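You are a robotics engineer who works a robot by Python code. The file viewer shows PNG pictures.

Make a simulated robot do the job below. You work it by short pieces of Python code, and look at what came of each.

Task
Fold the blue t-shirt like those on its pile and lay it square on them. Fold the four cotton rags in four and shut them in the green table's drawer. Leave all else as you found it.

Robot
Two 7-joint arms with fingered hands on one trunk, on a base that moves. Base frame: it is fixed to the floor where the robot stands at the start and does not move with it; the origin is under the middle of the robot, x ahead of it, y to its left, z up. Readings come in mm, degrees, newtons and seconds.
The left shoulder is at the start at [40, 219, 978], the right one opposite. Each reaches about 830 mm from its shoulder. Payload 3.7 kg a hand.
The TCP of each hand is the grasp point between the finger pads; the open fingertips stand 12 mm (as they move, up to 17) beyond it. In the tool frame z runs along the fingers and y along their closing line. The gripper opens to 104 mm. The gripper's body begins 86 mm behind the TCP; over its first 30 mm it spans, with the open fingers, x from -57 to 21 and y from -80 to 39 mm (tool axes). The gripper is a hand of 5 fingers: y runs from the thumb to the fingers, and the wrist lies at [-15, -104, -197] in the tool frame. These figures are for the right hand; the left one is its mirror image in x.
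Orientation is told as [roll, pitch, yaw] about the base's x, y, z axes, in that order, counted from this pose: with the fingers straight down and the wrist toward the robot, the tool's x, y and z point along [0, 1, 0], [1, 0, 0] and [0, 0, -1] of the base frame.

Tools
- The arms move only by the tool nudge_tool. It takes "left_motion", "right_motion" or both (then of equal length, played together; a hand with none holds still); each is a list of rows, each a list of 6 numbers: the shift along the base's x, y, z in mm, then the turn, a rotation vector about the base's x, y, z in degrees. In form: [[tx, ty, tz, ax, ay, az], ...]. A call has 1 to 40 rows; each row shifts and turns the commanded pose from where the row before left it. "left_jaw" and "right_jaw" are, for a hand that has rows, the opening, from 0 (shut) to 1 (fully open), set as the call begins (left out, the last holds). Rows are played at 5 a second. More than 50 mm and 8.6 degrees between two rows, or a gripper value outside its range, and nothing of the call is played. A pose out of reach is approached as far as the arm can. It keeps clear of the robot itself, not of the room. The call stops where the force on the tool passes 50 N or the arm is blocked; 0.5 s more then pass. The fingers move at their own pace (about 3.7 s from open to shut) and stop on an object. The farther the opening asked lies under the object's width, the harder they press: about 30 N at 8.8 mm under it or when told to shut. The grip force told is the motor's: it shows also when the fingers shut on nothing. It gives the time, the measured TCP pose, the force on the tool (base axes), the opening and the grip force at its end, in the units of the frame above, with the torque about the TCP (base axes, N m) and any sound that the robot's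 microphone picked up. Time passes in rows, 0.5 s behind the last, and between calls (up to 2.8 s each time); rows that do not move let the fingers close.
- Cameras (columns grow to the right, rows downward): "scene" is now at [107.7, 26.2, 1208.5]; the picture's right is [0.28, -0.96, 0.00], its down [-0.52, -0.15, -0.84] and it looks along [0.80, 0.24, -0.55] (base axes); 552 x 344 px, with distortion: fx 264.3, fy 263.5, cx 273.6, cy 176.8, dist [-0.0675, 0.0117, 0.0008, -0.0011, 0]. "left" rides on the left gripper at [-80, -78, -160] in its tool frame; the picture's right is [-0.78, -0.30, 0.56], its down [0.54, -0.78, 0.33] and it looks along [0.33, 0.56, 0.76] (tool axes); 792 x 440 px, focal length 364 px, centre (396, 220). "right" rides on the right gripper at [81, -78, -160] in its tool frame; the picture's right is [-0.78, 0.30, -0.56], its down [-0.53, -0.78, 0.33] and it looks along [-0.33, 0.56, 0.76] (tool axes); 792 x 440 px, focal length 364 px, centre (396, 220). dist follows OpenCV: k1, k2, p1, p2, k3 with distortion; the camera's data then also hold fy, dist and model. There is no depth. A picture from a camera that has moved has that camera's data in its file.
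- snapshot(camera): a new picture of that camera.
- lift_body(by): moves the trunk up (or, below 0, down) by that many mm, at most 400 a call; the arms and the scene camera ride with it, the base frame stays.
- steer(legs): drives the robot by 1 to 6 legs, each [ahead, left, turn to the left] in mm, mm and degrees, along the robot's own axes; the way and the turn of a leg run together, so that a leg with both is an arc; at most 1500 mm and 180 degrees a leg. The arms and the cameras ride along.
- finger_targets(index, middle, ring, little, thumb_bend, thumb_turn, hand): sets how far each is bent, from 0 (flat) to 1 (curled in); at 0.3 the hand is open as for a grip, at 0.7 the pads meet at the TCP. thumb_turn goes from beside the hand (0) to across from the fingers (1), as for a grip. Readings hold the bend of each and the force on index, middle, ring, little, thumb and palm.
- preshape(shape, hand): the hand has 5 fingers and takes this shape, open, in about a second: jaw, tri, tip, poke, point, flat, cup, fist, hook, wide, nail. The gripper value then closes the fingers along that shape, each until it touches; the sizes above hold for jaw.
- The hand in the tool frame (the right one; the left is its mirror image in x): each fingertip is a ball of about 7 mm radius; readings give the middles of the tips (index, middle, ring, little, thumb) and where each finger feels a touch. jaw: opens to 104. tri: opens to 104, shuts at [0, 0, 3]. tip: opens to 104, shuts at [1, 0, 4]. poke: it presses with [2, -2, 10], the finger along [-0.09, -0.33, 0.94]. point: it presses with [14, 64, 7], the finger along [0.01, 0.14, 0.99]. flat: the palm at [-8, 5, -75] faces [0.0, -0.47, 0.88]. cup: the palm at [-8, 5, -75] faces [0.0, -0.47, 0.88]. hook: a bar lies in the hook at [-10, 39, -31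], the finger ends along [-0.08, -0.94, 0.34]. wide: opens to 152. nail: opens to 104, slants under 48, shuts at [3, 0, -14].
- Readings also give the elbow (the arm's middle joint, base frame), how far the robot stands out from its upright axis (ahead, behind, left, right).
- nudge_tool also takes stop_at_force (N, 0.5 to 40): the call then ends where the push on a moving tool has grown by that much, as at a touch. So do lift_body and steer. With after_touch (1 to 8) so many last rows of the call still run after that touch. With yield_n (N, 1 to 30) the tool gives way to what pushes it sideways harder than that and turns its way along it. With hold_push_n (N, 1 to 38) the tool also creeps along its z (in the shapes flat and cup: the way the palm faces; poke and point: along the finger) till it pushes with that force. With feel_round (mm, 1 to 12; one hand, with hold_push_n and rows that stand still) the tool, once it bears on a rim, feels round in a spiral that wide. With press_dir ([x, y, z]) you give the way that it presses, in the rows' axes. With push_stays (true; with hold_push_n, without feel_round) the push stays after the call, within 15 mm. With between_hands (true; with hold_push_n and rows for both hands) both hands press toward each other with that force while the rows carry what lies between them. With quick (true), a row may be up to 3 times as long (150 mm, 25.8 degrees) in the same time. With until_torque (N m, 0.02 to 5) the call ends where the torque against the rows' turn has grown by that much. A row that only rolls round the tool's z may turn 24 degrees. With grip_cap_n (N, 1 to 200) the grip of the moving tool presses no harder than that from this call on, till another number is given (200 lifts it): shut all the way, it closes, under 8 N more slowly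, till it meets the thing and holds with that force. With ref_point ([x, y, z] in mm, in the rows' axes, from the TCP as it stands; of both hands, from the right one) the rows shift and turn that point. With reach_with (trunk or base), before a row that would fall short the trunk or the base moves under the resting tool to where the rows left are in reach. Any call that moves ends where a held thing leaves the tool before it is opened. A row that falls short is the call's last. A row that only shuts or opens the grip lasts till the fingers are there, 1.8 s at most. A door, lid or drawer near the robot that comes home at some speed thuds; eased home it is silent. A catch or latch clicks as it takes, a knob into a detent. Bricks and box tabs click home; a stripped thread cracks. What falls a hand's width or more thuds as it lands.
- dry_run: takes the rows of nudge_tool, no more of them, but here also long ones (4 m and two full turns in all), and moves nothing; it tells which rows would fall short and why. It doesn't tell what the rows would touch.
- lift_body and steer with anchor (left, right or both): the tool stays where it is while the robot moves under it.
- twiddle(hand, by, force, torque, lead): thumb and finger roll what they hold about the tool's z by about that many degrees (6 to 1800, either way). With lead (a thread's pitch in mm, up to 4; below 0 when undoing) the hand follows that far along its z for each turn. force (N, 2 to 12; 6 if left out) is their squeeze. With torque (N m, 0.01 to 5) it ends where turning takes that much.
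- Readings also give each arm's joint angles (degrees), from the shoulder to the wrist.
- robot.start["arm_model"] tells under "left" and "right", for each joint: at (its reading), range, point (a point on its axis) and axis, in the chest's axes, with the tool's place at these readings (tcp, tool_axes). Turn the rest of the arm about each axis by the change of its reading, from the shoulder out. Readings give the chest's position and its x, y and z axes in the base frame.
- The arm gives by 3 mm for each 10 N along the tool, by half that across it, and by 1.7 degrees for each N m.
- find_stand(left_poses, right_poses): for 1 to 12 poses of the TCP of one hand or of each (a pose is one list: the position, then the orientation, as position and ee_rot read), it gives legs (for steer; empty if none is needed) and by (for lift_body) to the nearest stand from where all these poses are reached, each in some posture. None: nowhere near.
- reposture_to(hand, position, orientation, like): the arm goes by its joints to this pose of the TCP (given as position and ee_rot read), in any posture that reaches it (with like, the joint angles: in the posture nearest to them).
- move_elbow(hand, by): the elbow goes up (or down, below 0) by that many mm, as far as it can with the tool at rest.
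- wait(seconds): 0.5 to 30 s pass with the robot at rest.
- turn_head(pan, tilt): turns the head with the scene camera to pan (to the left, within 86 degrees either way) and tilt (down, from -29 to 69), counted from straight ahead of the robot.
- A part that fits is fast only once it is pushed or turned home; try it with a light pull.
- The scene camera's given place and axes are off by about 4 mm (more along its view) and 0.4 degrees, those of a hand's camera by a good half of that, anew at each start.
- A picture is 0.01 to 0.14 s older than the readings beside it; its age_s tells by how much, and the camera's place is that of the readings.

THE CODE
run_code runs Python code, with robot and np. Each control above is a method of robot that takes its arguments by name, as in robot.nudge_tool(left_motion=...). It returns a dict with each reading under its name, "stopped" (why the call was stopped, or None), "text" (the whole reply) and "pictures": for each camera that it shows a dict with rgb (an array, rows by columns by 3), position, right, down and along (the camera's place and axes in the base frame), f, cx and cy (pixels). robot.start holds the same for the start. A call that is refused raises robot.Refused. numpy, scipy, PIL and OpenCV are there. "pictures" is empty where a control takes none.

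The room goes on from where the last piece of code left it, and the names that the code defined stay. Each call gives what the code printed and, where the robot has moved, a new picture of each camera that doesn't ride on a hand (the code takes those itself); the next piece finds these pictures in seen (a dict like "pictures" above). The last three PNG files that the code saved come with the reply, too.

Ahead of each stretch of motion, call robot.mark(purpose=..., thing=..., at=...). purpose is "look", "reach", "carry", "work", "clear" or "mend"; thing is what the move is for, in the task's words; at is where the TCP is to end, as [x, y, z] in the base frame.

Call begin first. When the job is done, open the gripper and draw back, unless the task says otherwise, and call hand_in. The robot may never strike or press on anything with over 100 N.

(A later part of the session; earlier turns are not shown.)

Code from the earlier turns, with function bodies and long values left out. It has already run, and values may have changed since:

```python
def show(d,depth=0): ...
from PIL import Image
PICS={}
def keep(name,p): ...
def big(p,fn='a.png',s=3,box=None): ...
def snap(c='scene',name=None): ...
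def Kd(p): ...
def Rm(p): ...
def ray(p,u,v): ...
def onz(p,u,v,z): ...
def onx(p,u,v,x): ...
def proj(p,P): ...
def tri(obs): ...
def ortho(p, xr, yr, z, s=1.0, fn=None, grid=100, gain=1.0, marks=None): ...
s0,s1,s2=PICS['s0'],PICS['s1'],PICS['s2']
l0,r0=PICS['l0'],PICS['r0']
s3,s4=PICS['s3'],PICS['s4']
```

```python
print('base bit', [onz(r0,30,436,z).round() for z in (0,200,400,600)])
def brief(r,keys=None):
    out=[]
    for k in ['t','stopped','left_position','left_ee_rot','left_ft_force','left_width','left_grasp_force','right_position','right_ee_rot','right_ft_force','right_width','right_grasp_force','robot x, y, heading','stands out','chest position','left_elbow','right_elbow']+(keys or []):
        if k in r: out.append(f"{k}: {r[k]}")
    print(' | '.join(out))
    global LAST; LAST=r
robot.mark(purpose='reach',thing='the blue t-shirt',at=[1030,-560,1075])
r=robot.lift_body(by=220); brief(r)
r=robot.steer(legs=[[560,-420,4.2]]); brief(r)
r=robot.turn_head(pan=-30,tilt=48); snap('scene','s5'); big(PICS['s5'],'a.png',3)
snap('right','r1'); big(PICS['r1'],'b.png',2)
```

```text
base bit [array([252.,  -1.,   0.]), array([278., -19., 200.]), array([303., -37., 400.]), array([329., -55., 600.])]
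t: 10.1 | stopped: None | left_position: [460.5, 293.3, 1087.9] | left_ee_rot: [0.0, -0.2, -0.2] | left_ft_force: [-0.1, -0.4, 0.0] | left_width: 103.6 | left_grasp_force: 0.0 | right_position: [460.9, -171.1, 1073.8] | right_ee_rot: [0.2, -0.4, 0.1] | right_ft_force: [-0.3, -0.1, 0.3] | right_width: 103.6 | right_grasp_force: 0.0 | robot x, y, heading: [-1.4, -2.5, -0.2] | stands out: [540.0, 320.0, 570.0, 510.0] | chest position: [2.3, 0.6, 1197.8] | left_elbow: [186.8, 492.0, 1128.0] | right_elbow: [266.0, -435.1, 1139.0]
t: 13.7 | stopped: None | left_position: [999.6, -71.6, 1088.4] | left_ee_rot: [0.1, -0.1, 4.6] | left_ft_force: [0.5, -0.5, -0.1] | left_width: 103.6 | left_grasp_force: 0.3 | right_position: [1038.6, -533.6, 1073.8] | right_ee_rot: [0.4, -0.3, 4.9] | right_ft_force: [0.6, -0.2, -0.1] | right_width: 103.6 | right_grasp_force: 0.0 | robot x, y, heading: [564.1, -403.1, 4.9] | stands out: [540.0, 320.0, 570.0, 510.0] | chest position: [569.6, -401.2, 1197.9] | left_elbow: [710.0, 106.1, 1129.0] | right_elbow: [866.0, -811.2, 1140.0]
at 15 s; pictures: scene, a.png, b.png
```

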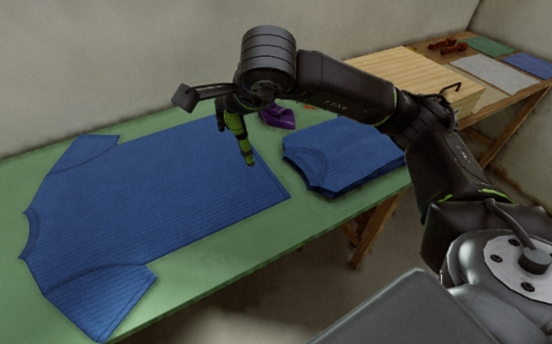

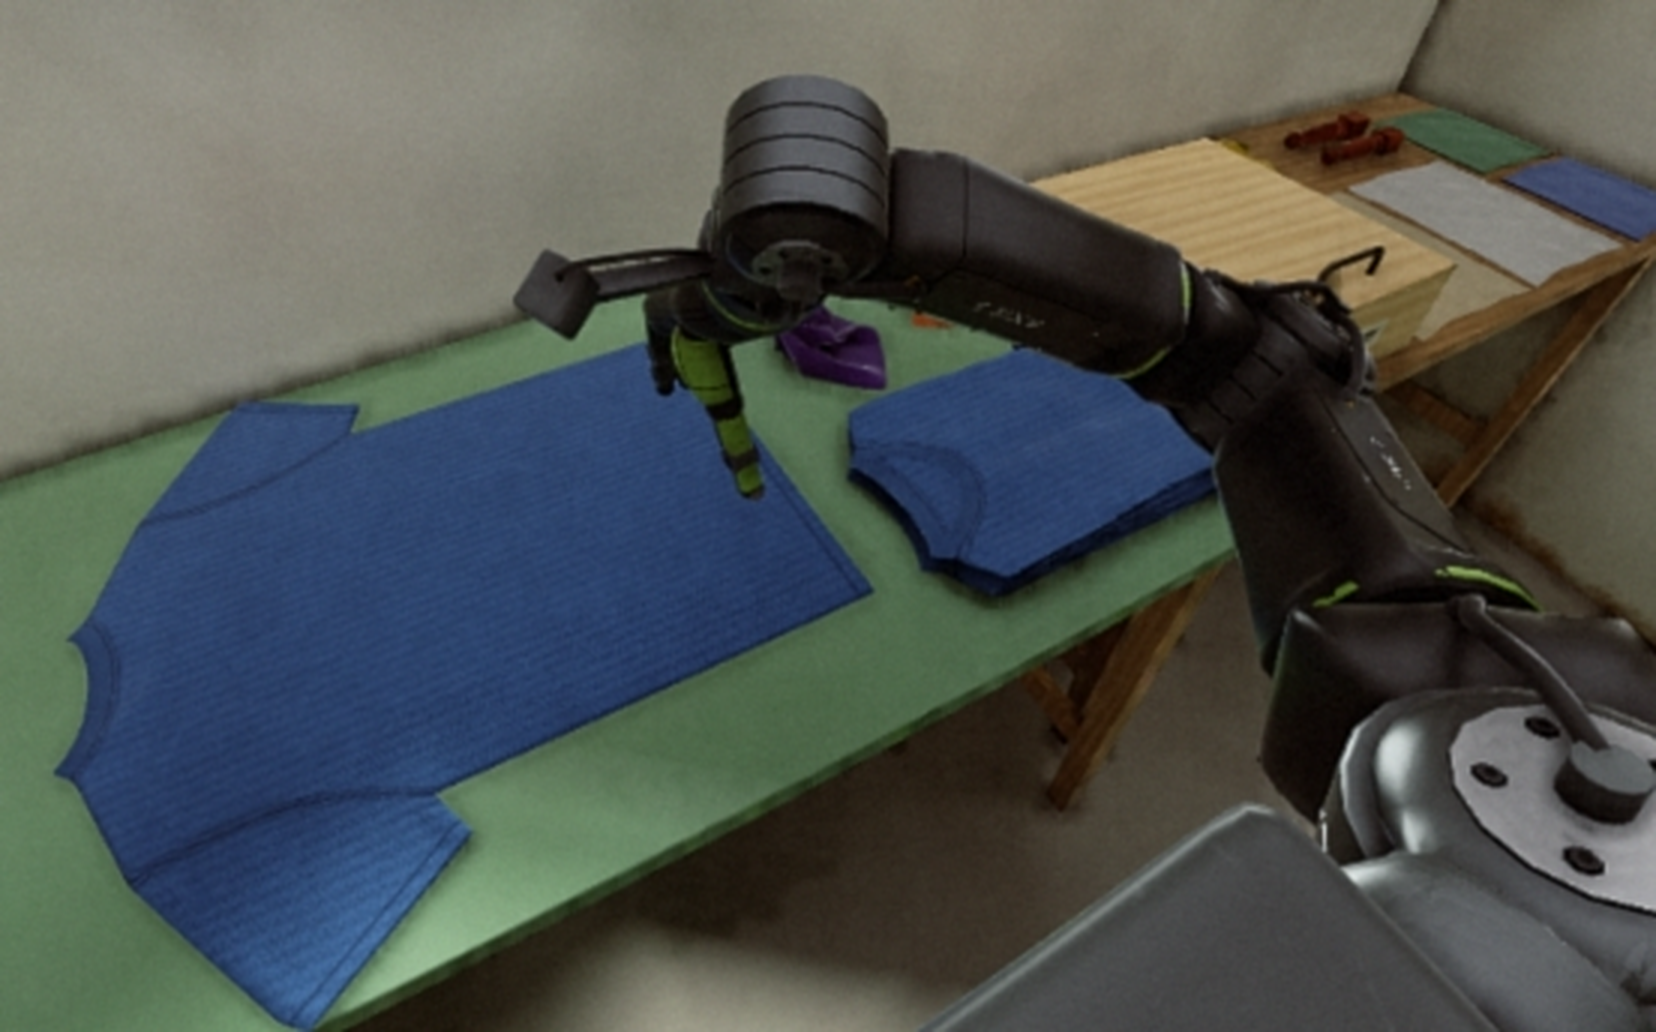

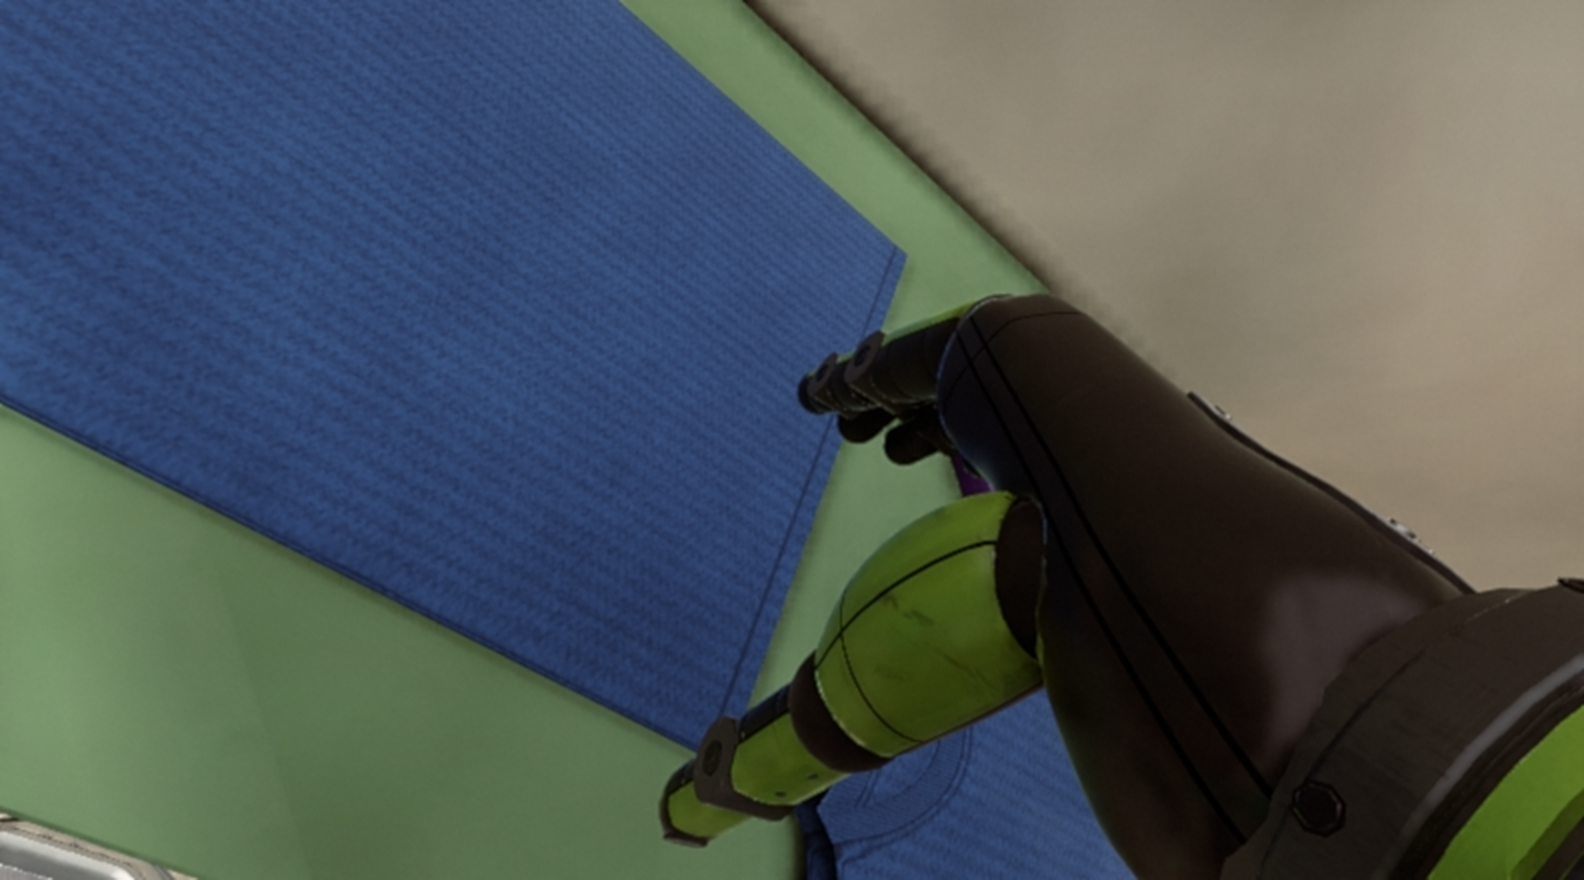

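```python
s5,r1=PICS['s5'],PICS['r1']
print('hem near',tri([(s5,873/3,592/3),(s1,931/3,459/3),(r0,666,587-440)]))
print('armpit sleeve corner',tri([(s5,472/3,832/3),(s1,699/3,526/3),(s0,1309/3,464/3)]))
print('collar near',tri([(s5,54/3,772/3),(s1,421/3,515/3),(s0,1030/3,366/3)]))
snap('left','l1'); big(PICS['l1'],'c.png',2)
big(s5,'a.png',10,(270,100,420,210))
ortho(s5,(800,1700),(-1200,200),815,1.1,'b.png')
```

```text
hem near (array([1051.05700996, -668.34414408,  812.76707203]), [array([-1.2, -0.3]), array([0.7, 0.2]), array([0.5, 0.1])])
armpit sleeve corner (array([ 981.6338831 , -281.59401477,  804.88616894]), [array([-2.1, -0.6]), array([-0. ,  0.5]), array([1.4, 0.5])])
collar near (array([1178.16213242,   39.39093267,  804.09007367]), [array([-1.6, -0.4]), array([-0.2, -0.1]), array([0.5, 0.8])])
at 15 s; pictures: c.png, a.png, b.png
```

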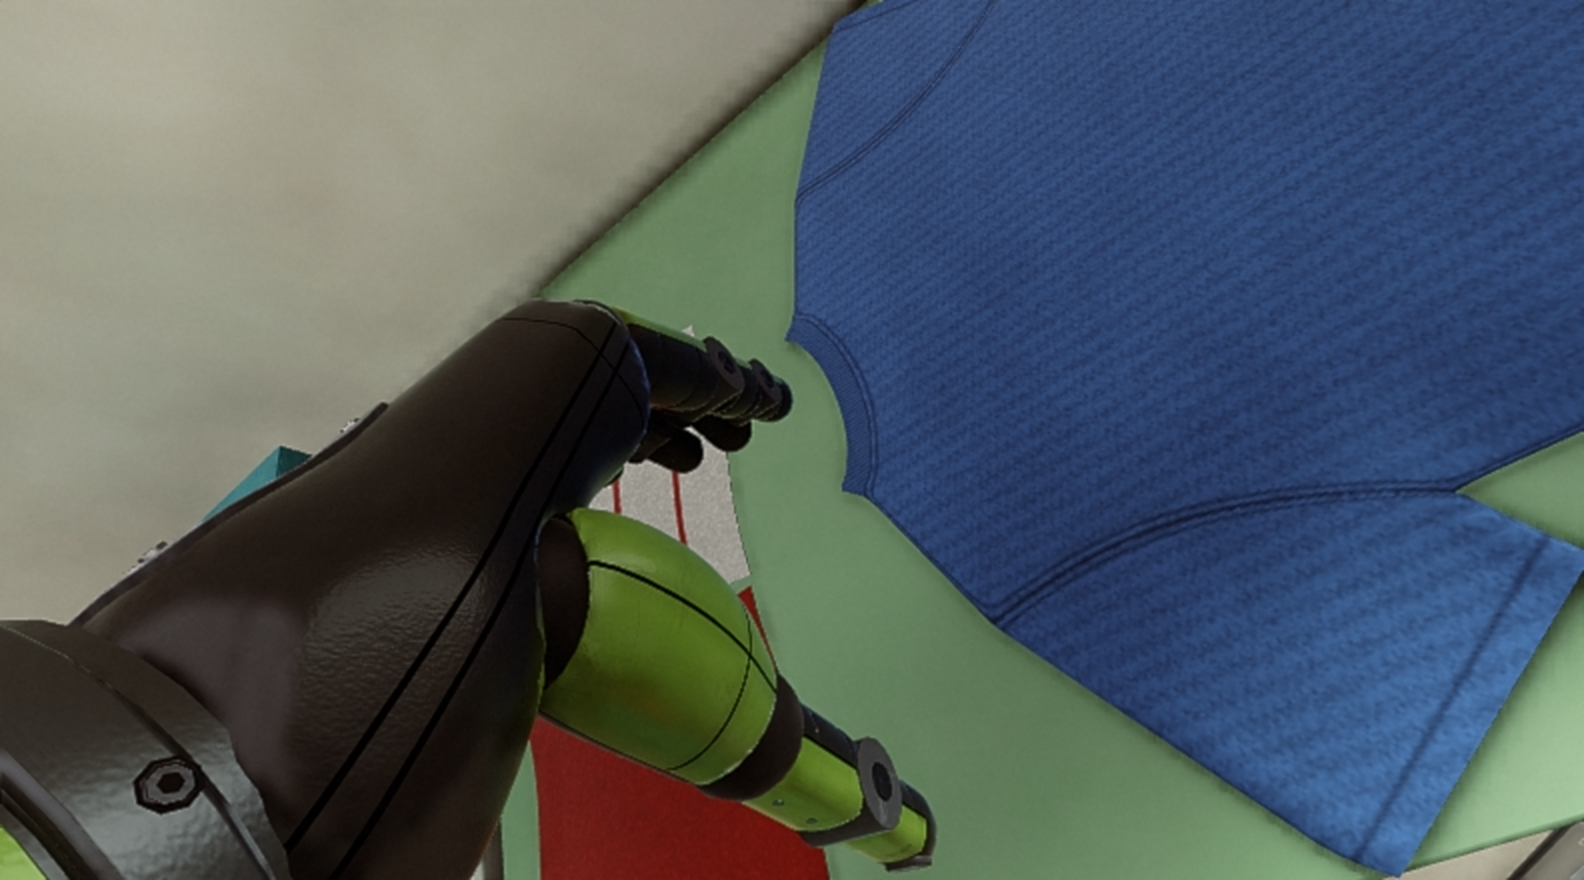

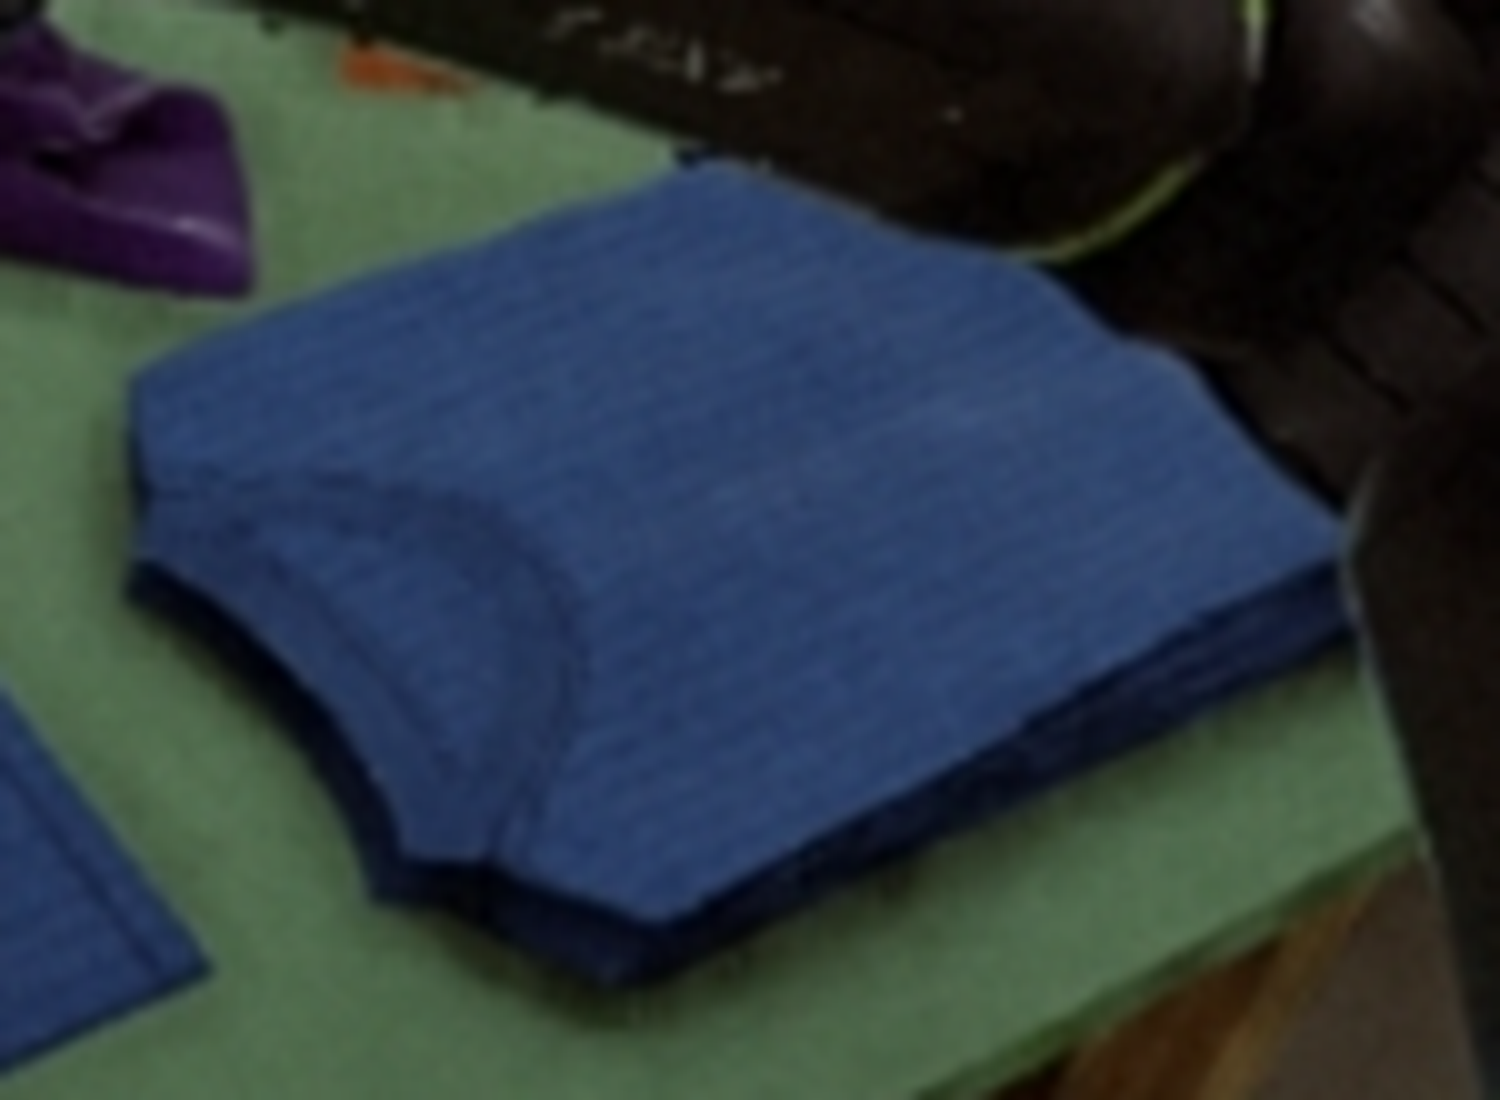

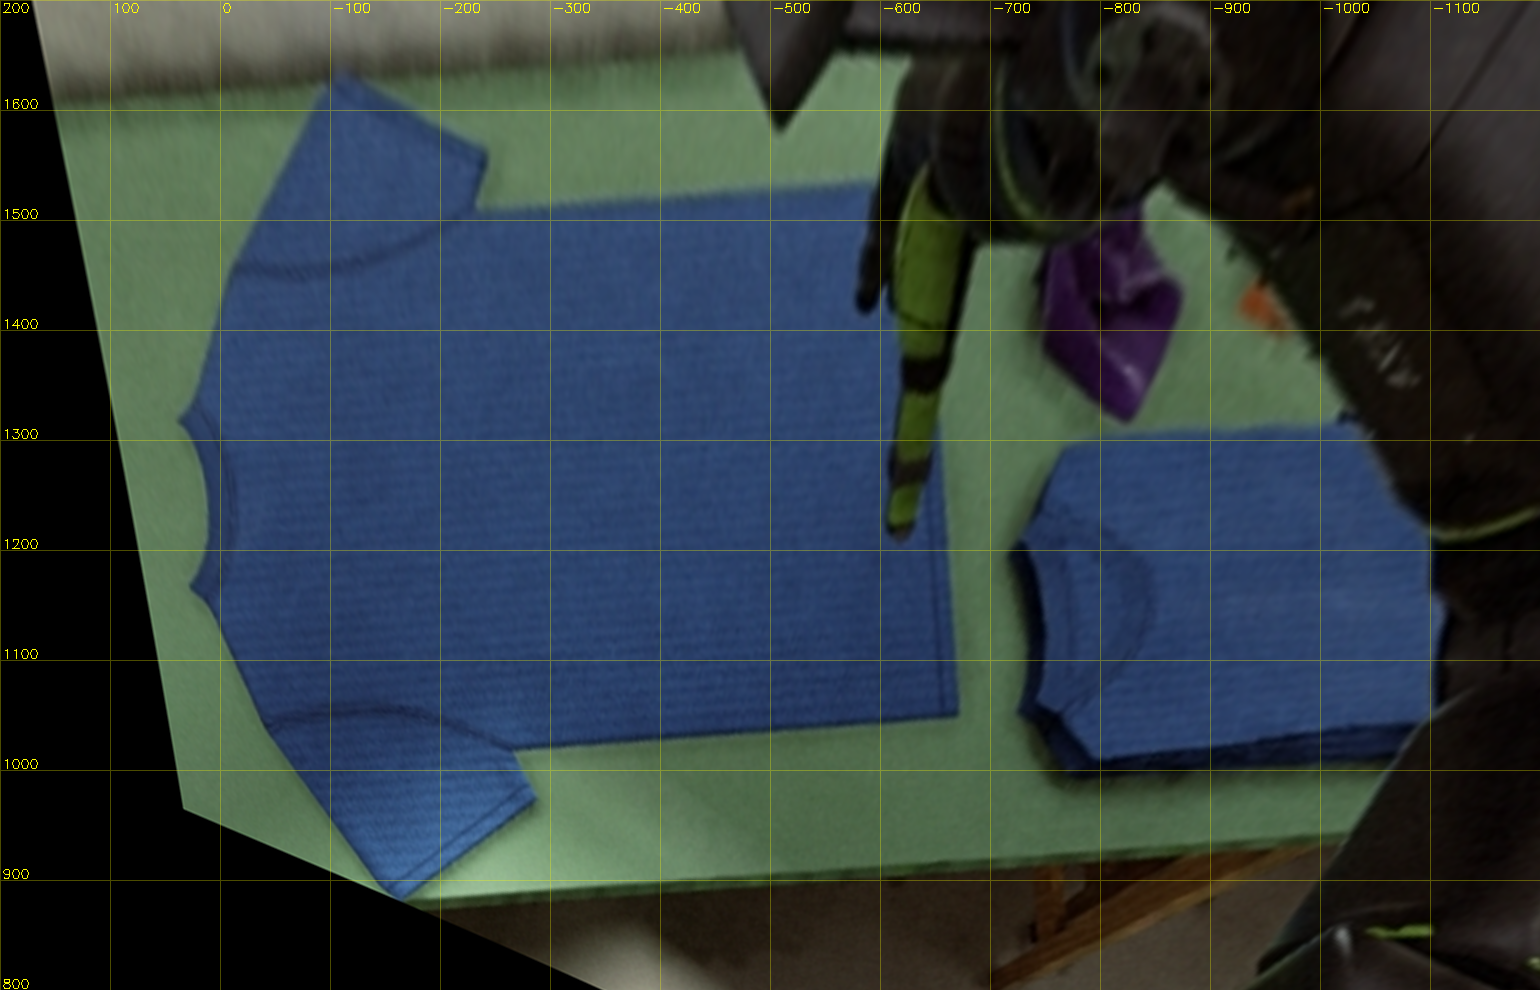

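```python
l1=PICS['l1']
Z=lambda u,v:(270+u/10-0.45,100+v/10-0.45)
S=lambda u,v:(u/8-0.44,90+v/8-0.44)
print('near shoulder',tri([(s5,*Z(655,922)),(s4,*S(505,668))]))
print('collar near tip',tri([(s5,*Z(410,858)),(r1,817/2,800/2)]))
print('shirt collar near',tri([(s5,54/3-.33,772/3-.33),(l1,843/2,490/2)]))
print('shirt collar far',tri([(s5,68/3-.33,639/3-.33),(l1,786/2,339/2)]))
print('armpit',tri([(s5,438/3-.33,793/3-.33),(l1,1457/2,490/2)]))
ims=[]
for p in (s5,s4,s1,r0):
    ims.append(ortho(p,(900,1400),(-1200,-650),850,1.2,'t.png',gain=1.5)); ims[-1]=np.array(Image.open('t.png'))
Image.fromarray(np.vstack([np.hstack(ims[:2]),np.hstack(ims[2:])])).save('a.png')
big(r0,'b.png',7,(640,70,792,300))
```

```text
near shoulder (array([1000.87841229, -739.96108606,  848.21278066]), [array([-12.5,   1.6]), array([ 9.2, -4.7])])
collar near tip (array([1062.70785704, -742.00223229,  811.91809596]), [array([-0.4,  0.6]), array([1.6, 0.2])])
shirt collar near (array([1168.6834992 ,   30.42556037,  812.25659942]), [array([-0.3,  0.4]), array([ 0.2, -0.6])])
shirt collar far (array([1318.07351984,   37.74189088,  815.03972797]), [array([ 0. , -0.2]), array([0. , 0.3])])
armpit (array([1016.70146438, -265.46446466,  810.303482  ]), [array([-0.5,  1.3]), array([ 0.6, -3.4])])
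at 15 s; pictures: t.png, a.png, b.png
```

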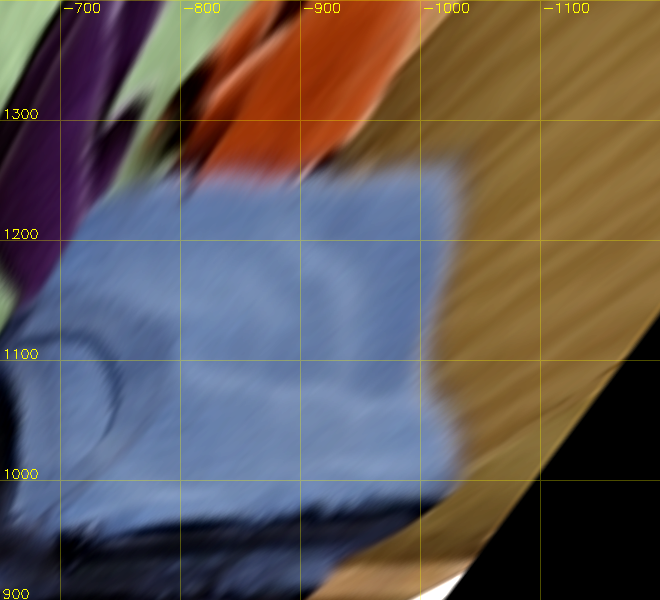

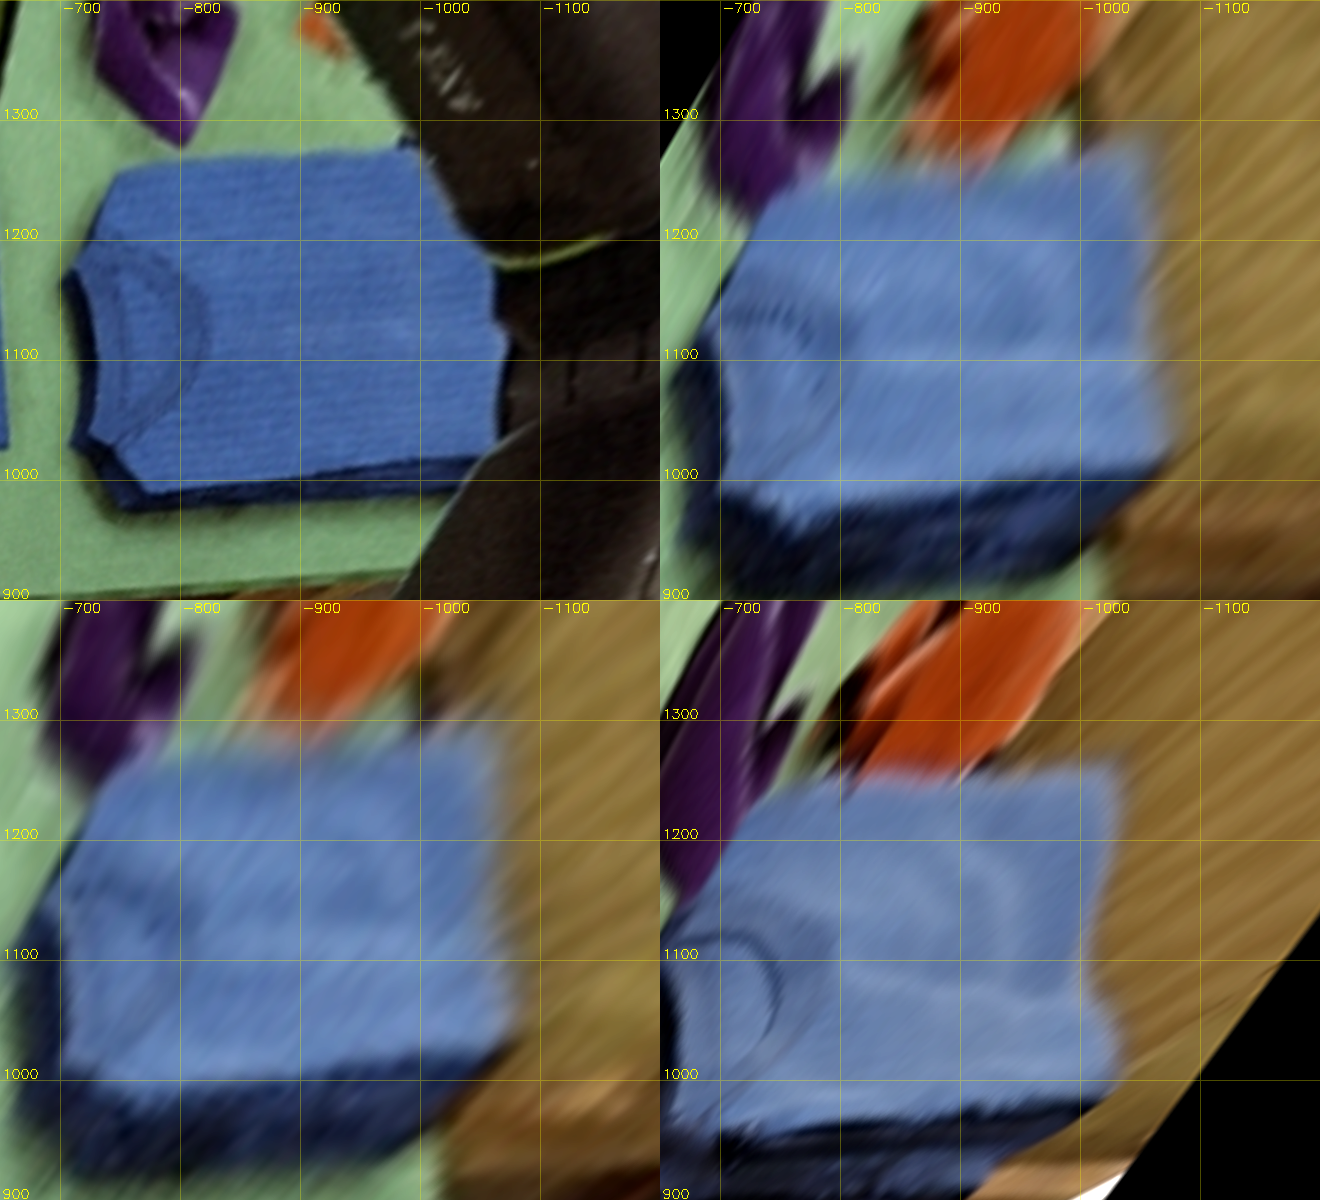

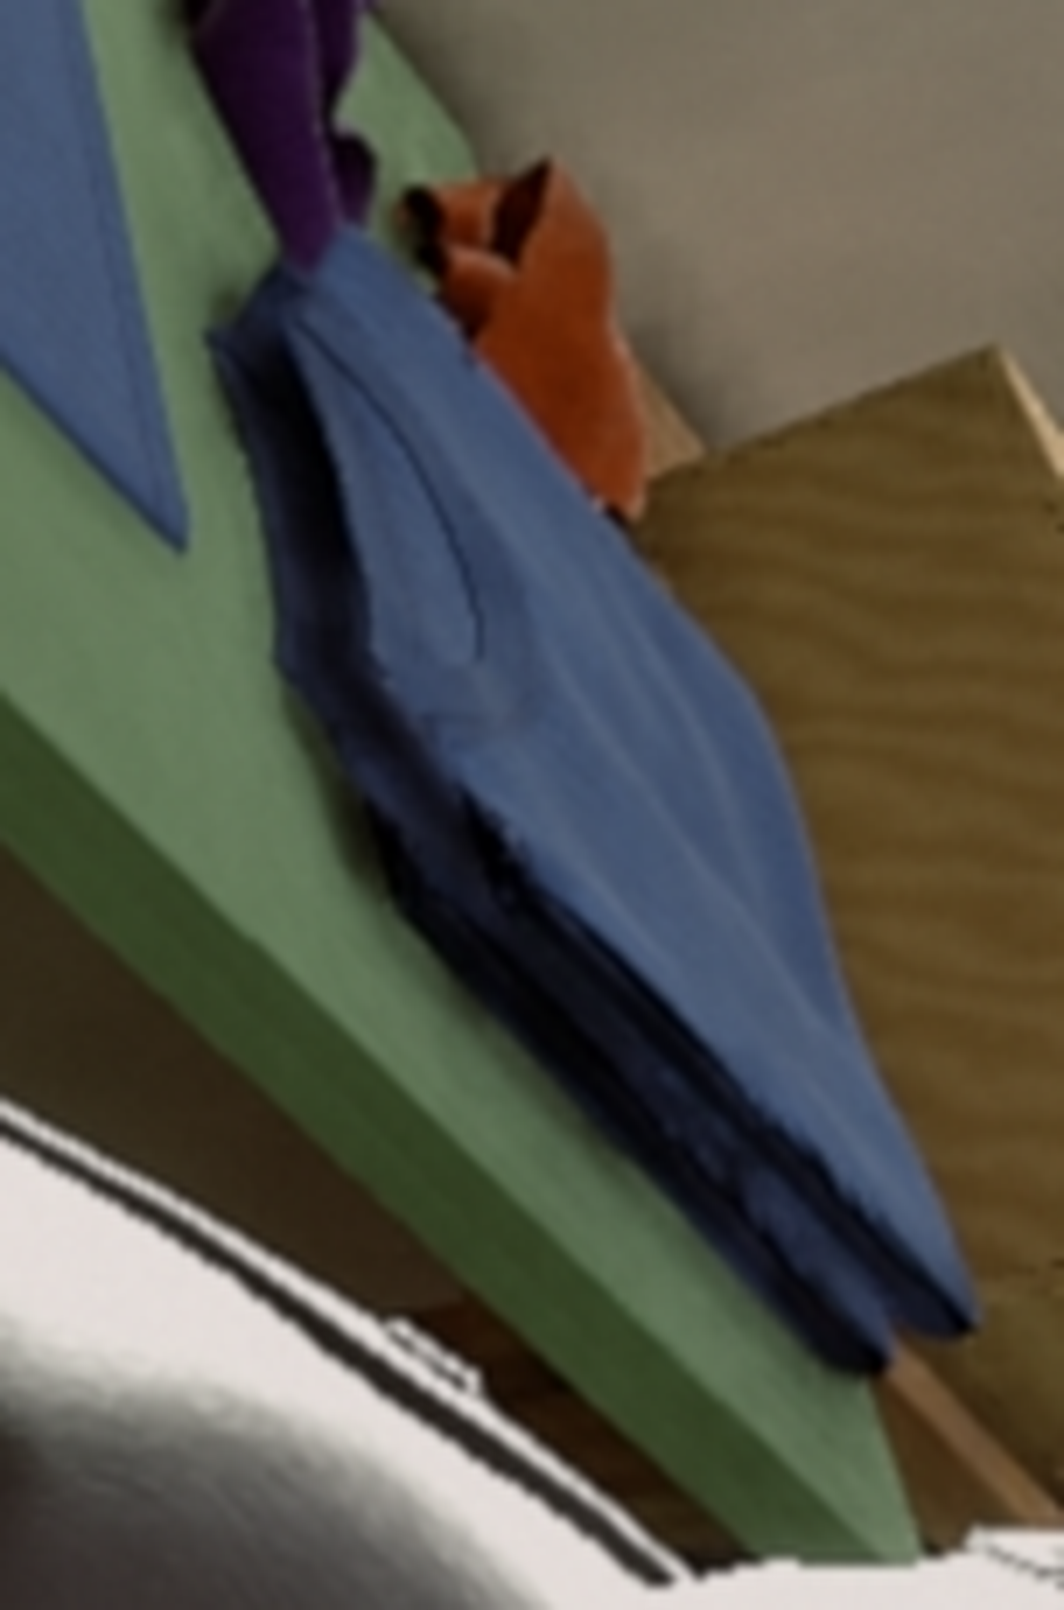

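```python
from scipy.spatial.transform import Rotation as Rot, Slerp
from scipy.interpolate import PchipInterpolator, CubicSpline
A=np.radians(4.2); RT=Rot.from_euler('z',A).as_matrix()
def W(u,v,z): return RT@np.array([u,v,z],float)
def T(P): return RT.T@np.array(P,float)
R0=np.array([[0,1,0],[1,0,0],[0,0,-1.]]).T
def Rrpy(rpy): return Rot.from_euler('xyz',rpy,degrees=True)
def RTt(yaw=0,pitch=0,roll=0): # orientation in table frame -> Rot (relative to R0) in base frame
    return Rot.from_euler('z',A)*Rot.from_euler('xyz',[roll,pitch,yaw],degrees=True)
def tp(p):
    q=dict(p)
    for k in ('position','right','down','along'): q[k]=T(p[k])
    return q
def orthoT(p,ur,vr,z,s=1.0,fn='a.png',grid=50,gain=1.3,marks=None): return ortho(tp(p),ur,vr,z,s,fn,grid,gain,marks)
def cur(h):
    return np.array(LAST[h+'_position'],float), Rrpy(LAST[h+'_ee_rot'])
def st(r=None):
    global LAST
    if r is not None and 'left_position' in r: LAST=r
    r=LAST
    b=r['robot x, y, heading']
    print(f"t={r['t']} stopped={r['stopped']} base(u,v,h)={T([b[0],b[1],0])[:2].round()},{b[2]-4.2:.1f} chestz={r['chest position'][2]}")
    for h in ('left','right'):
        e=(Rot.from_euler('z',-A)*Rrpy(r[h+'_ee_rot'])).as_euler('xyz',degrees=True)
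        print(f"  {h}: {T(r[h+'_position']).round(1)} rot {e.round(1)} F {r[h+'_ft_force']} w {r[h+'_width']} g {r[h+'_grasp_force']} ff {r[h+'_finger forces']} elbow {T(r[h+'_elbow']).round()}")
    known=('t:','left_','right_','trunk travel','robot x','stands out','chest ','head pan')
    for l in r['text'].split('\n'):
        if l.strip() and not l.startswith(known): print('  >>',l)
def path_rows(start,wps,times,ease=True):
    # start=(pos,Rot); wps: list of (T-frame pos, Rot or None); times: cumulative row numbers
    P=[start[0]]+[W(*w[0]) for w in wps]; Rs=[start[1]]
    for w in wps: Rs.append(w[1] if w[1] is not None else Rs[-1])
    t=np.array([0]+list(times),float); n=int(t[-1])
    tt=np.arange(n+1,dtype=float)
    if len(P)==2:
        s=tt/n
        if ease: s=0.5*s+0.5*(s*s*(3-2*s))
        tt=s*n; pos=np.array(P[0])+np.outer(s,np.array(P[1])-P[0])
    else:
        pos=PchipInterpolator(t,np.array(P))(tt)
    rr=Slerp(t,Rot.concatenate(Rs))(np.clip(tt,0,n))
    rows=[]
    for i in range(n):
        rows.append(list(pos[i+1]-pos[i])+list((rr[i+1]*rr[i].inv()).as_rotvec(degrees=True)))
    return [[float(round(x,3)) for x in r] for r in rows]
def chk(rows):
    a=np.array(rows); return np.linalg.norm(a[:,:3],axis=1).max().round(1),np.linalg.norm(a[:,3:],axis=1).max().round(1)
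def mk(L=None,R=None,times=None,ease=True):
    kw={}
    if L: kw['left_motion']=path_rows(cur('left'),L,times,ease)
    if R: kw['right_motion']=path_rows(cur('right'),R,times,ease)
    return kw
def dry(L=None,R=None,times=None):
    kw=mk(L,R,times); print({k:chk(v) for k,v in kw.items()})
    r=robot.dry_run(**kw); print(r['text'][:1500]); return r
def go(L=None,R=None,times=None,lj=None,rj=None,ease=True,**o):
    kw=mk(L,R,times,ease)
    if lj is not None: kw['left_jaw']=lj
    if rj is not None: kw['right_jaw']=rj
    r=robot.nudge_tool(**kw,**o); st(r); return r
def mark(purpose,thing,uvz): robot.mark(purpose=purpose,thing=thing,at=[float(round(x)) for x in W(*uvz)])
st(r)
o1=orthoT(l1,(820,1650),(-600,50),813,1.1,'a.png')
o2=orthoT(r1,(820,1650),(-900,-250),813,1.1,'b.png')
o3=orthoT(s5,(820,1650),(-1200,50),813,1.1,'c.png')
dry(L=[((910,-237,880),RTt())],R=[((1030,-700,880),RTt())],times=[10])
```

```text
t=15.2 stopped=None base(u,v,h)=[ 531. -433.],0.6 chestz=1197.9
  left: [ 990.7 -142.5 1088.2] rot [ 0.  -0.2  0.4] F [-0.5, -0.2, 0.3] w 103.6 g 0.0 ff [0.0, 0.0, 0.0, 0.0, 0.0, 0.0] elbow [ 716.   54. 1128.]
  right: [ 995.6 -606.  1074.2] rot [ 0.2 -0.3  0.6] F [0.2, -0.1, 0.0] w 103.6 g 0.1 ff [0.0, 0.1, 0.0, 0.1, 0.0, 0.0] elbow [ 804. -872. 1139.]
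{'left_motion': (np.float64(30.1), np.float64(0.1)), 'right_motion': (np.float64(27.1), np.float64(0.1))}
every row is in reach
left fingertips at the last pose, as now bent (base frame): [[983.0, -172.0, 878.0], [982.0, -155.0, 877.0], [982.0, -138.0, 881.0], [978.0, -124.0, 900.0], [865.0, -175.0, 879.0]]
right fingertips at the last pose, as now bent (base frame): [[1135.0, -613.0, 878.0], [1138.0, -630.0, 877.0], [1139.0, -647.0, 881.0], [1138.0, -662.0, 900.0], [1019.0, -628.0, 879.0]]
at 15 s; pictures: scene, a.png, b.png, c.png
```

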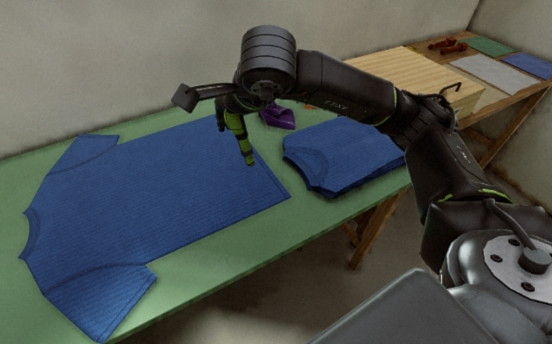

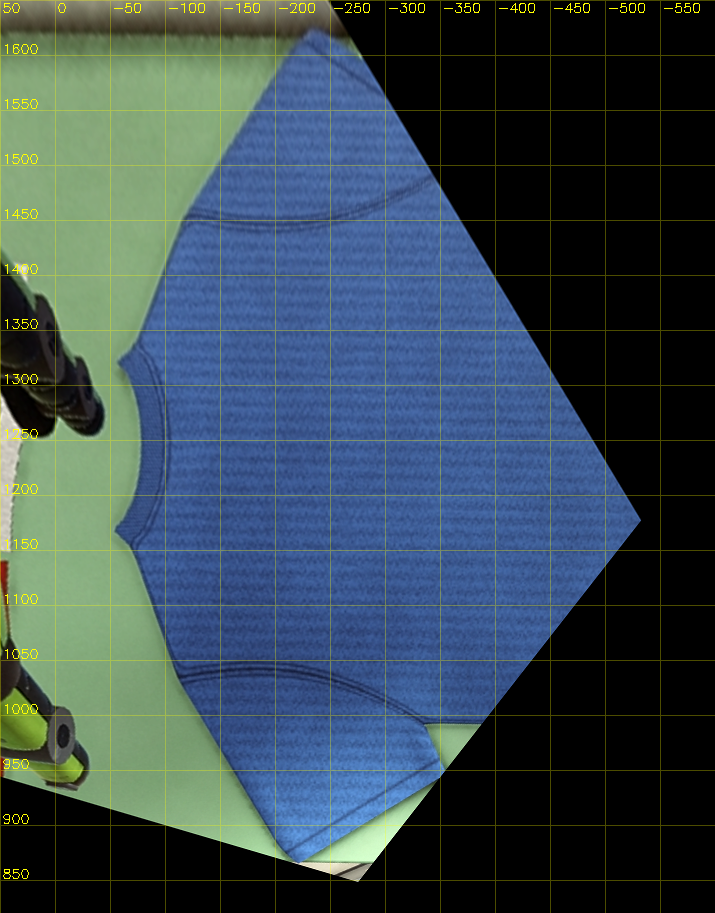

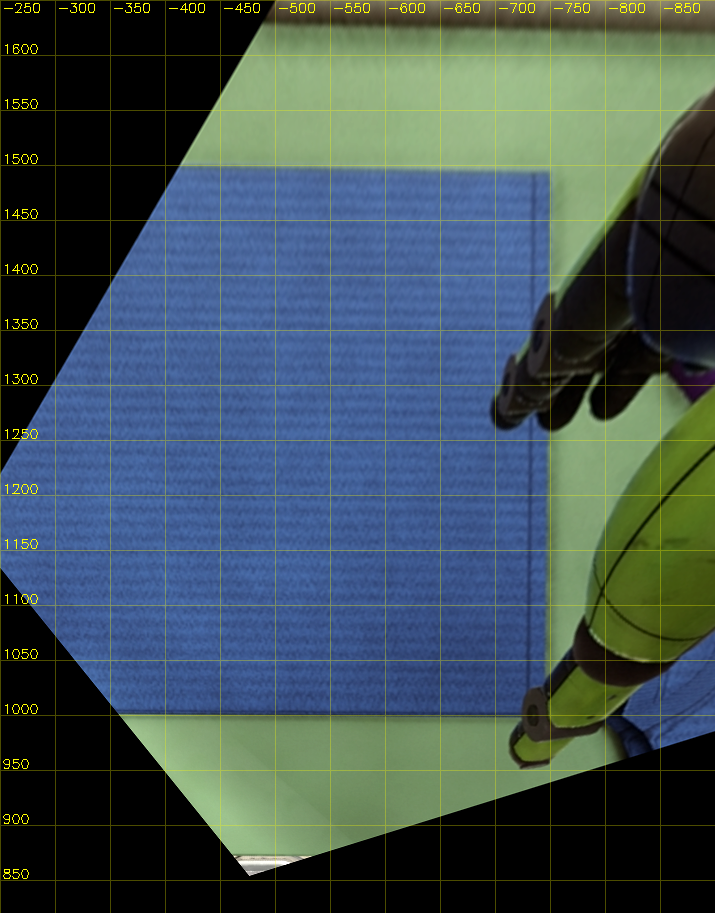

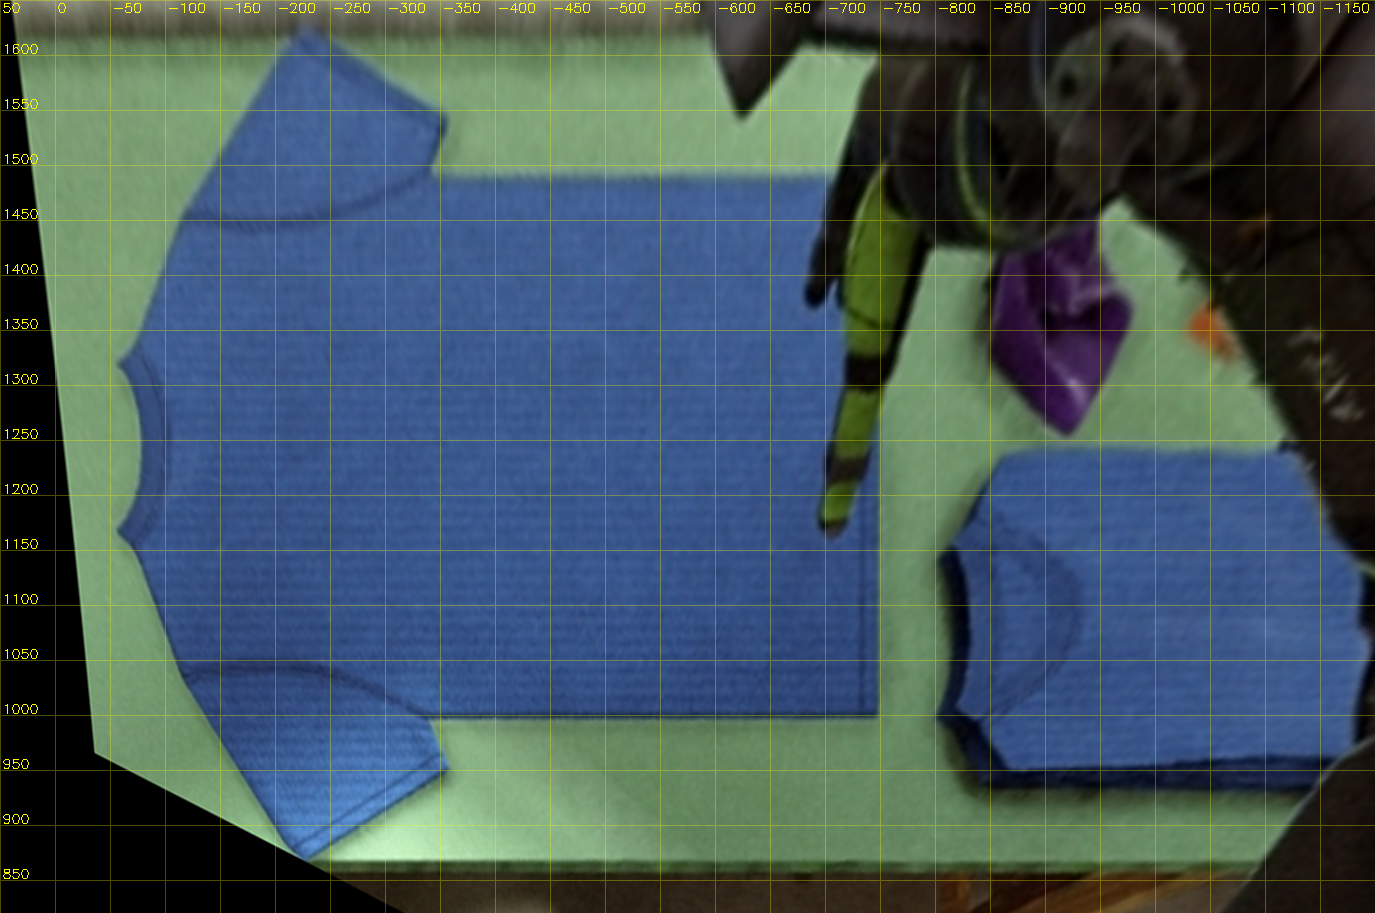

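```python
mark('reach','the blue t-shirt: near sleeve and hem corner',(905,-229,828))
r=robot.turn_head(pan=-3,tilt=52)
r=go(L=[((905,-229,852),RTt())],R=[((1031,-712,852),RTt())],times=[11],lj=0.38,rj=0.38)
print(r['left_fingertips'],r['right_fingertips'])
def both(fn='a.png',s=1,names=(None,None)):
    a=snap('left',names[0]);b=snap('right',names[1])
    im=Image.fromarray(np.hstack([a['rgb'],b['rgb']])); im.resize((int(im.width*s),int(im.height*s)),Image.LANCZOS).save(fn); return a,b
a,b=both('a.png',1,('l2','r2'))
o1=orthoT(a,(840,1100),(-400,-100),813,2,'t1.png'); o2=orthoT(b,(920,1180),(-850,-550),813,2,'t2.png')
def hcat(fs,fn):
    ims=[Image.open(f) for f in fs]; o=Image.new('RGB',(sum(i.width for i in ims),max(i.height for i in ims))); x=0
    for i in ims: o.paste(i,(x,0)); x+=i.width
    o.save(fn)
hcat(['t1.png','t2.png'],'b.png')
import os; os.remove('t1.png'); os.remove('t2.png')
```

```text
t=19.8 stopped=None base(u,v,h)=[ 531. -433.],0.6 chestz=1197.9
  left: [ 904.3 -230.3  852.8] rot [-0.1 -0.1  0.1] F [0.0, -0.6, 0.2] w 39.2 g 0.1 ff [0.0, 0.0, 0.0, 0.0, 0.1, 0.1] elbow [ 649.   38. 1031.]
  right: [1030.4 -712.9  853.3] rot [ 0.3 -0.2 -0. ] F [0.1, 0.2, -0.1] w 38.8 g 0.1 ff [0.1, 0.1, 0.1, 0.0, 0.0, 0.0] elbow [ 707. -924. 1083.]
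  >> left joints allow a turn about the tool's z of: [250.0, -40.0]
  >> right joints allow a turn about the tool's z of: [320.0, -30.0]
[[-5.7, 26.4, 4.1], [10.5, 26.3, 4.3], [27.2, 28.0, 0.0], [41.7, 28.7, -11.2], [0.6, -26.5, 2.7]] [[6.2, 25.2, 3.2], [-11.5, 26.3, 3.0], [-27.4, 28.4, -0.5], [-41.6, 30.6, -12.3], [0.3, -28.5, 3.0]]
at 20 s; pictures: scene, a.png, b.png
```

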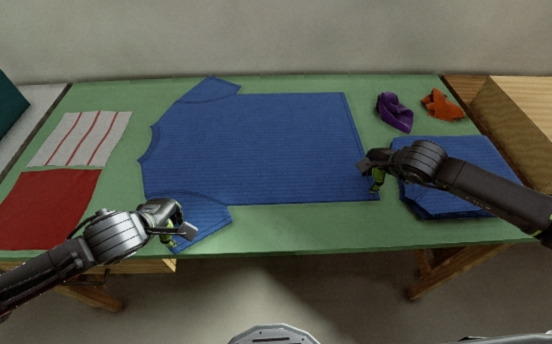

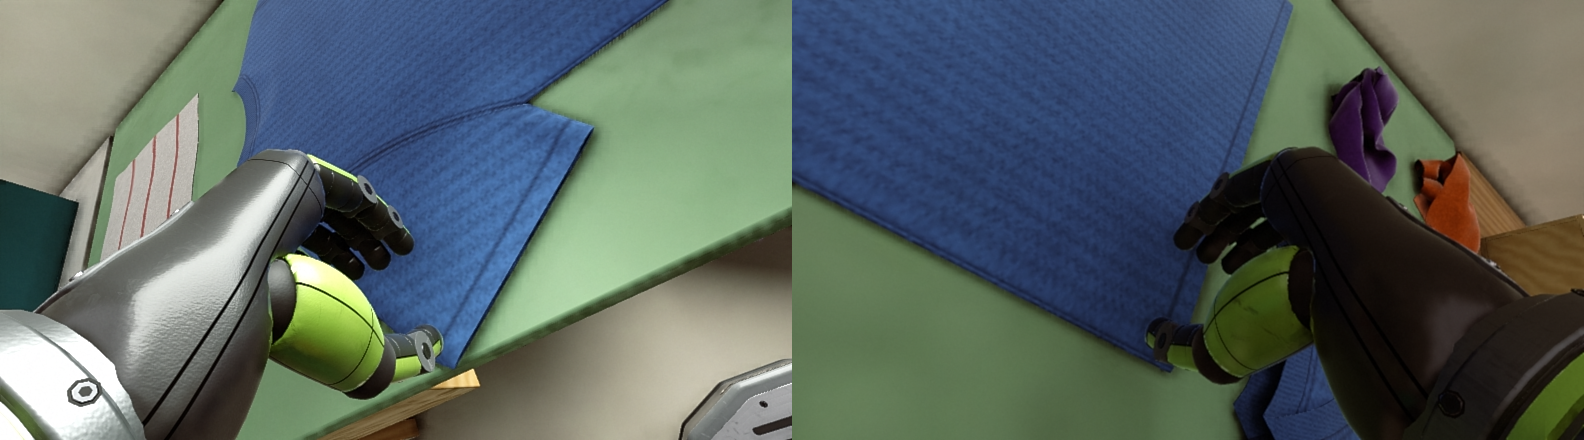

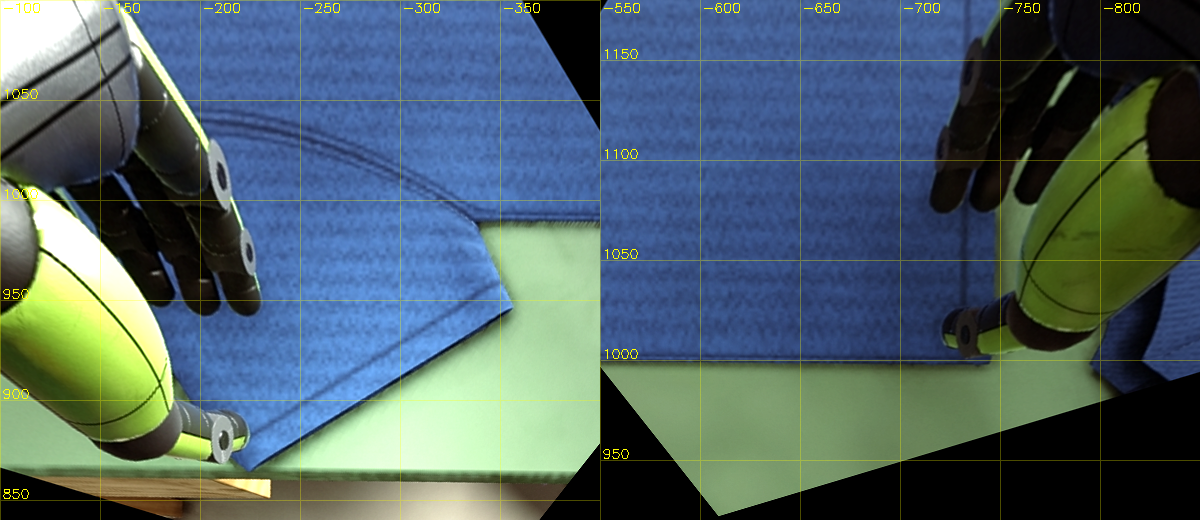

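```python
r=go(L=[((905,-230,831),RTt())],R=[((1034,-712,831),RTt())],times=[3],stop_at_force=6)
Z6=[[0,0,0,0,0,0]]
r=robot.nudge_tool(left_motion=Z6*6,right_motion=Z6*6,hold_push_n=7); st(r)
```

```text
t=21.1 stopped=None base(u,v,h)=[ 531. -433.],0.6 chestz=1197.0
  left: [ 904.8 -230.1  831.4] rot [ 0.  -0.1  0.1] F [0.3, -0.2, 0.2] w 39.2 g 0.0 ff [0.0, 0.0, 0.1, 0.1, 0.0, 0.0] elbow [ 647.   37. 1027.]
  right: [1034.2 -712.6  830.7] rot [-0.3 -0.1  0. ] F [0.4, 0.2, 0.1] w 38.8 g 0.1 ff [0.1, 0.1, 0.1, 0.1, 0.0, 0.0] elbow [ 710. -917. 1072.]
  >> left joints allow a turn about the tool's z of: [250.0, -40.0]
  >> right joints allow a turn about the tool's z of: [320.0, -30.0]
t=22.9 stopped=None base(u,v,h)=[ 531. -433.],0.6 chestz=1197.1
  left: [ 905.  -230.1  816.1] rot [ 0.2 -0.2  0.1] F [-0.1, -0.3, 5.8] w 39.6 g 0.1 ff [0.0, 0.0, 0.1, 0.1, 0.0, 0.1] elbow [ 644.   33. 1021.]
  right: [1035.  -712.7  817.9] rot [-0.2 -0.2 -0. ] F [-0.2, 0.0, 6.8] w 39.6 g 0.1 ff [0.0, 0.0, 0.1, 0.0, 0.0, 0.1] elbow [ 711. -915. 1067.]
  >> left joints allow a turn about the tool's z of: [250.0, -50.0]
  >> right joints allow a turn about the tool's z of: [350.0, -30.0]
at 23 s; pictures: scene
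```

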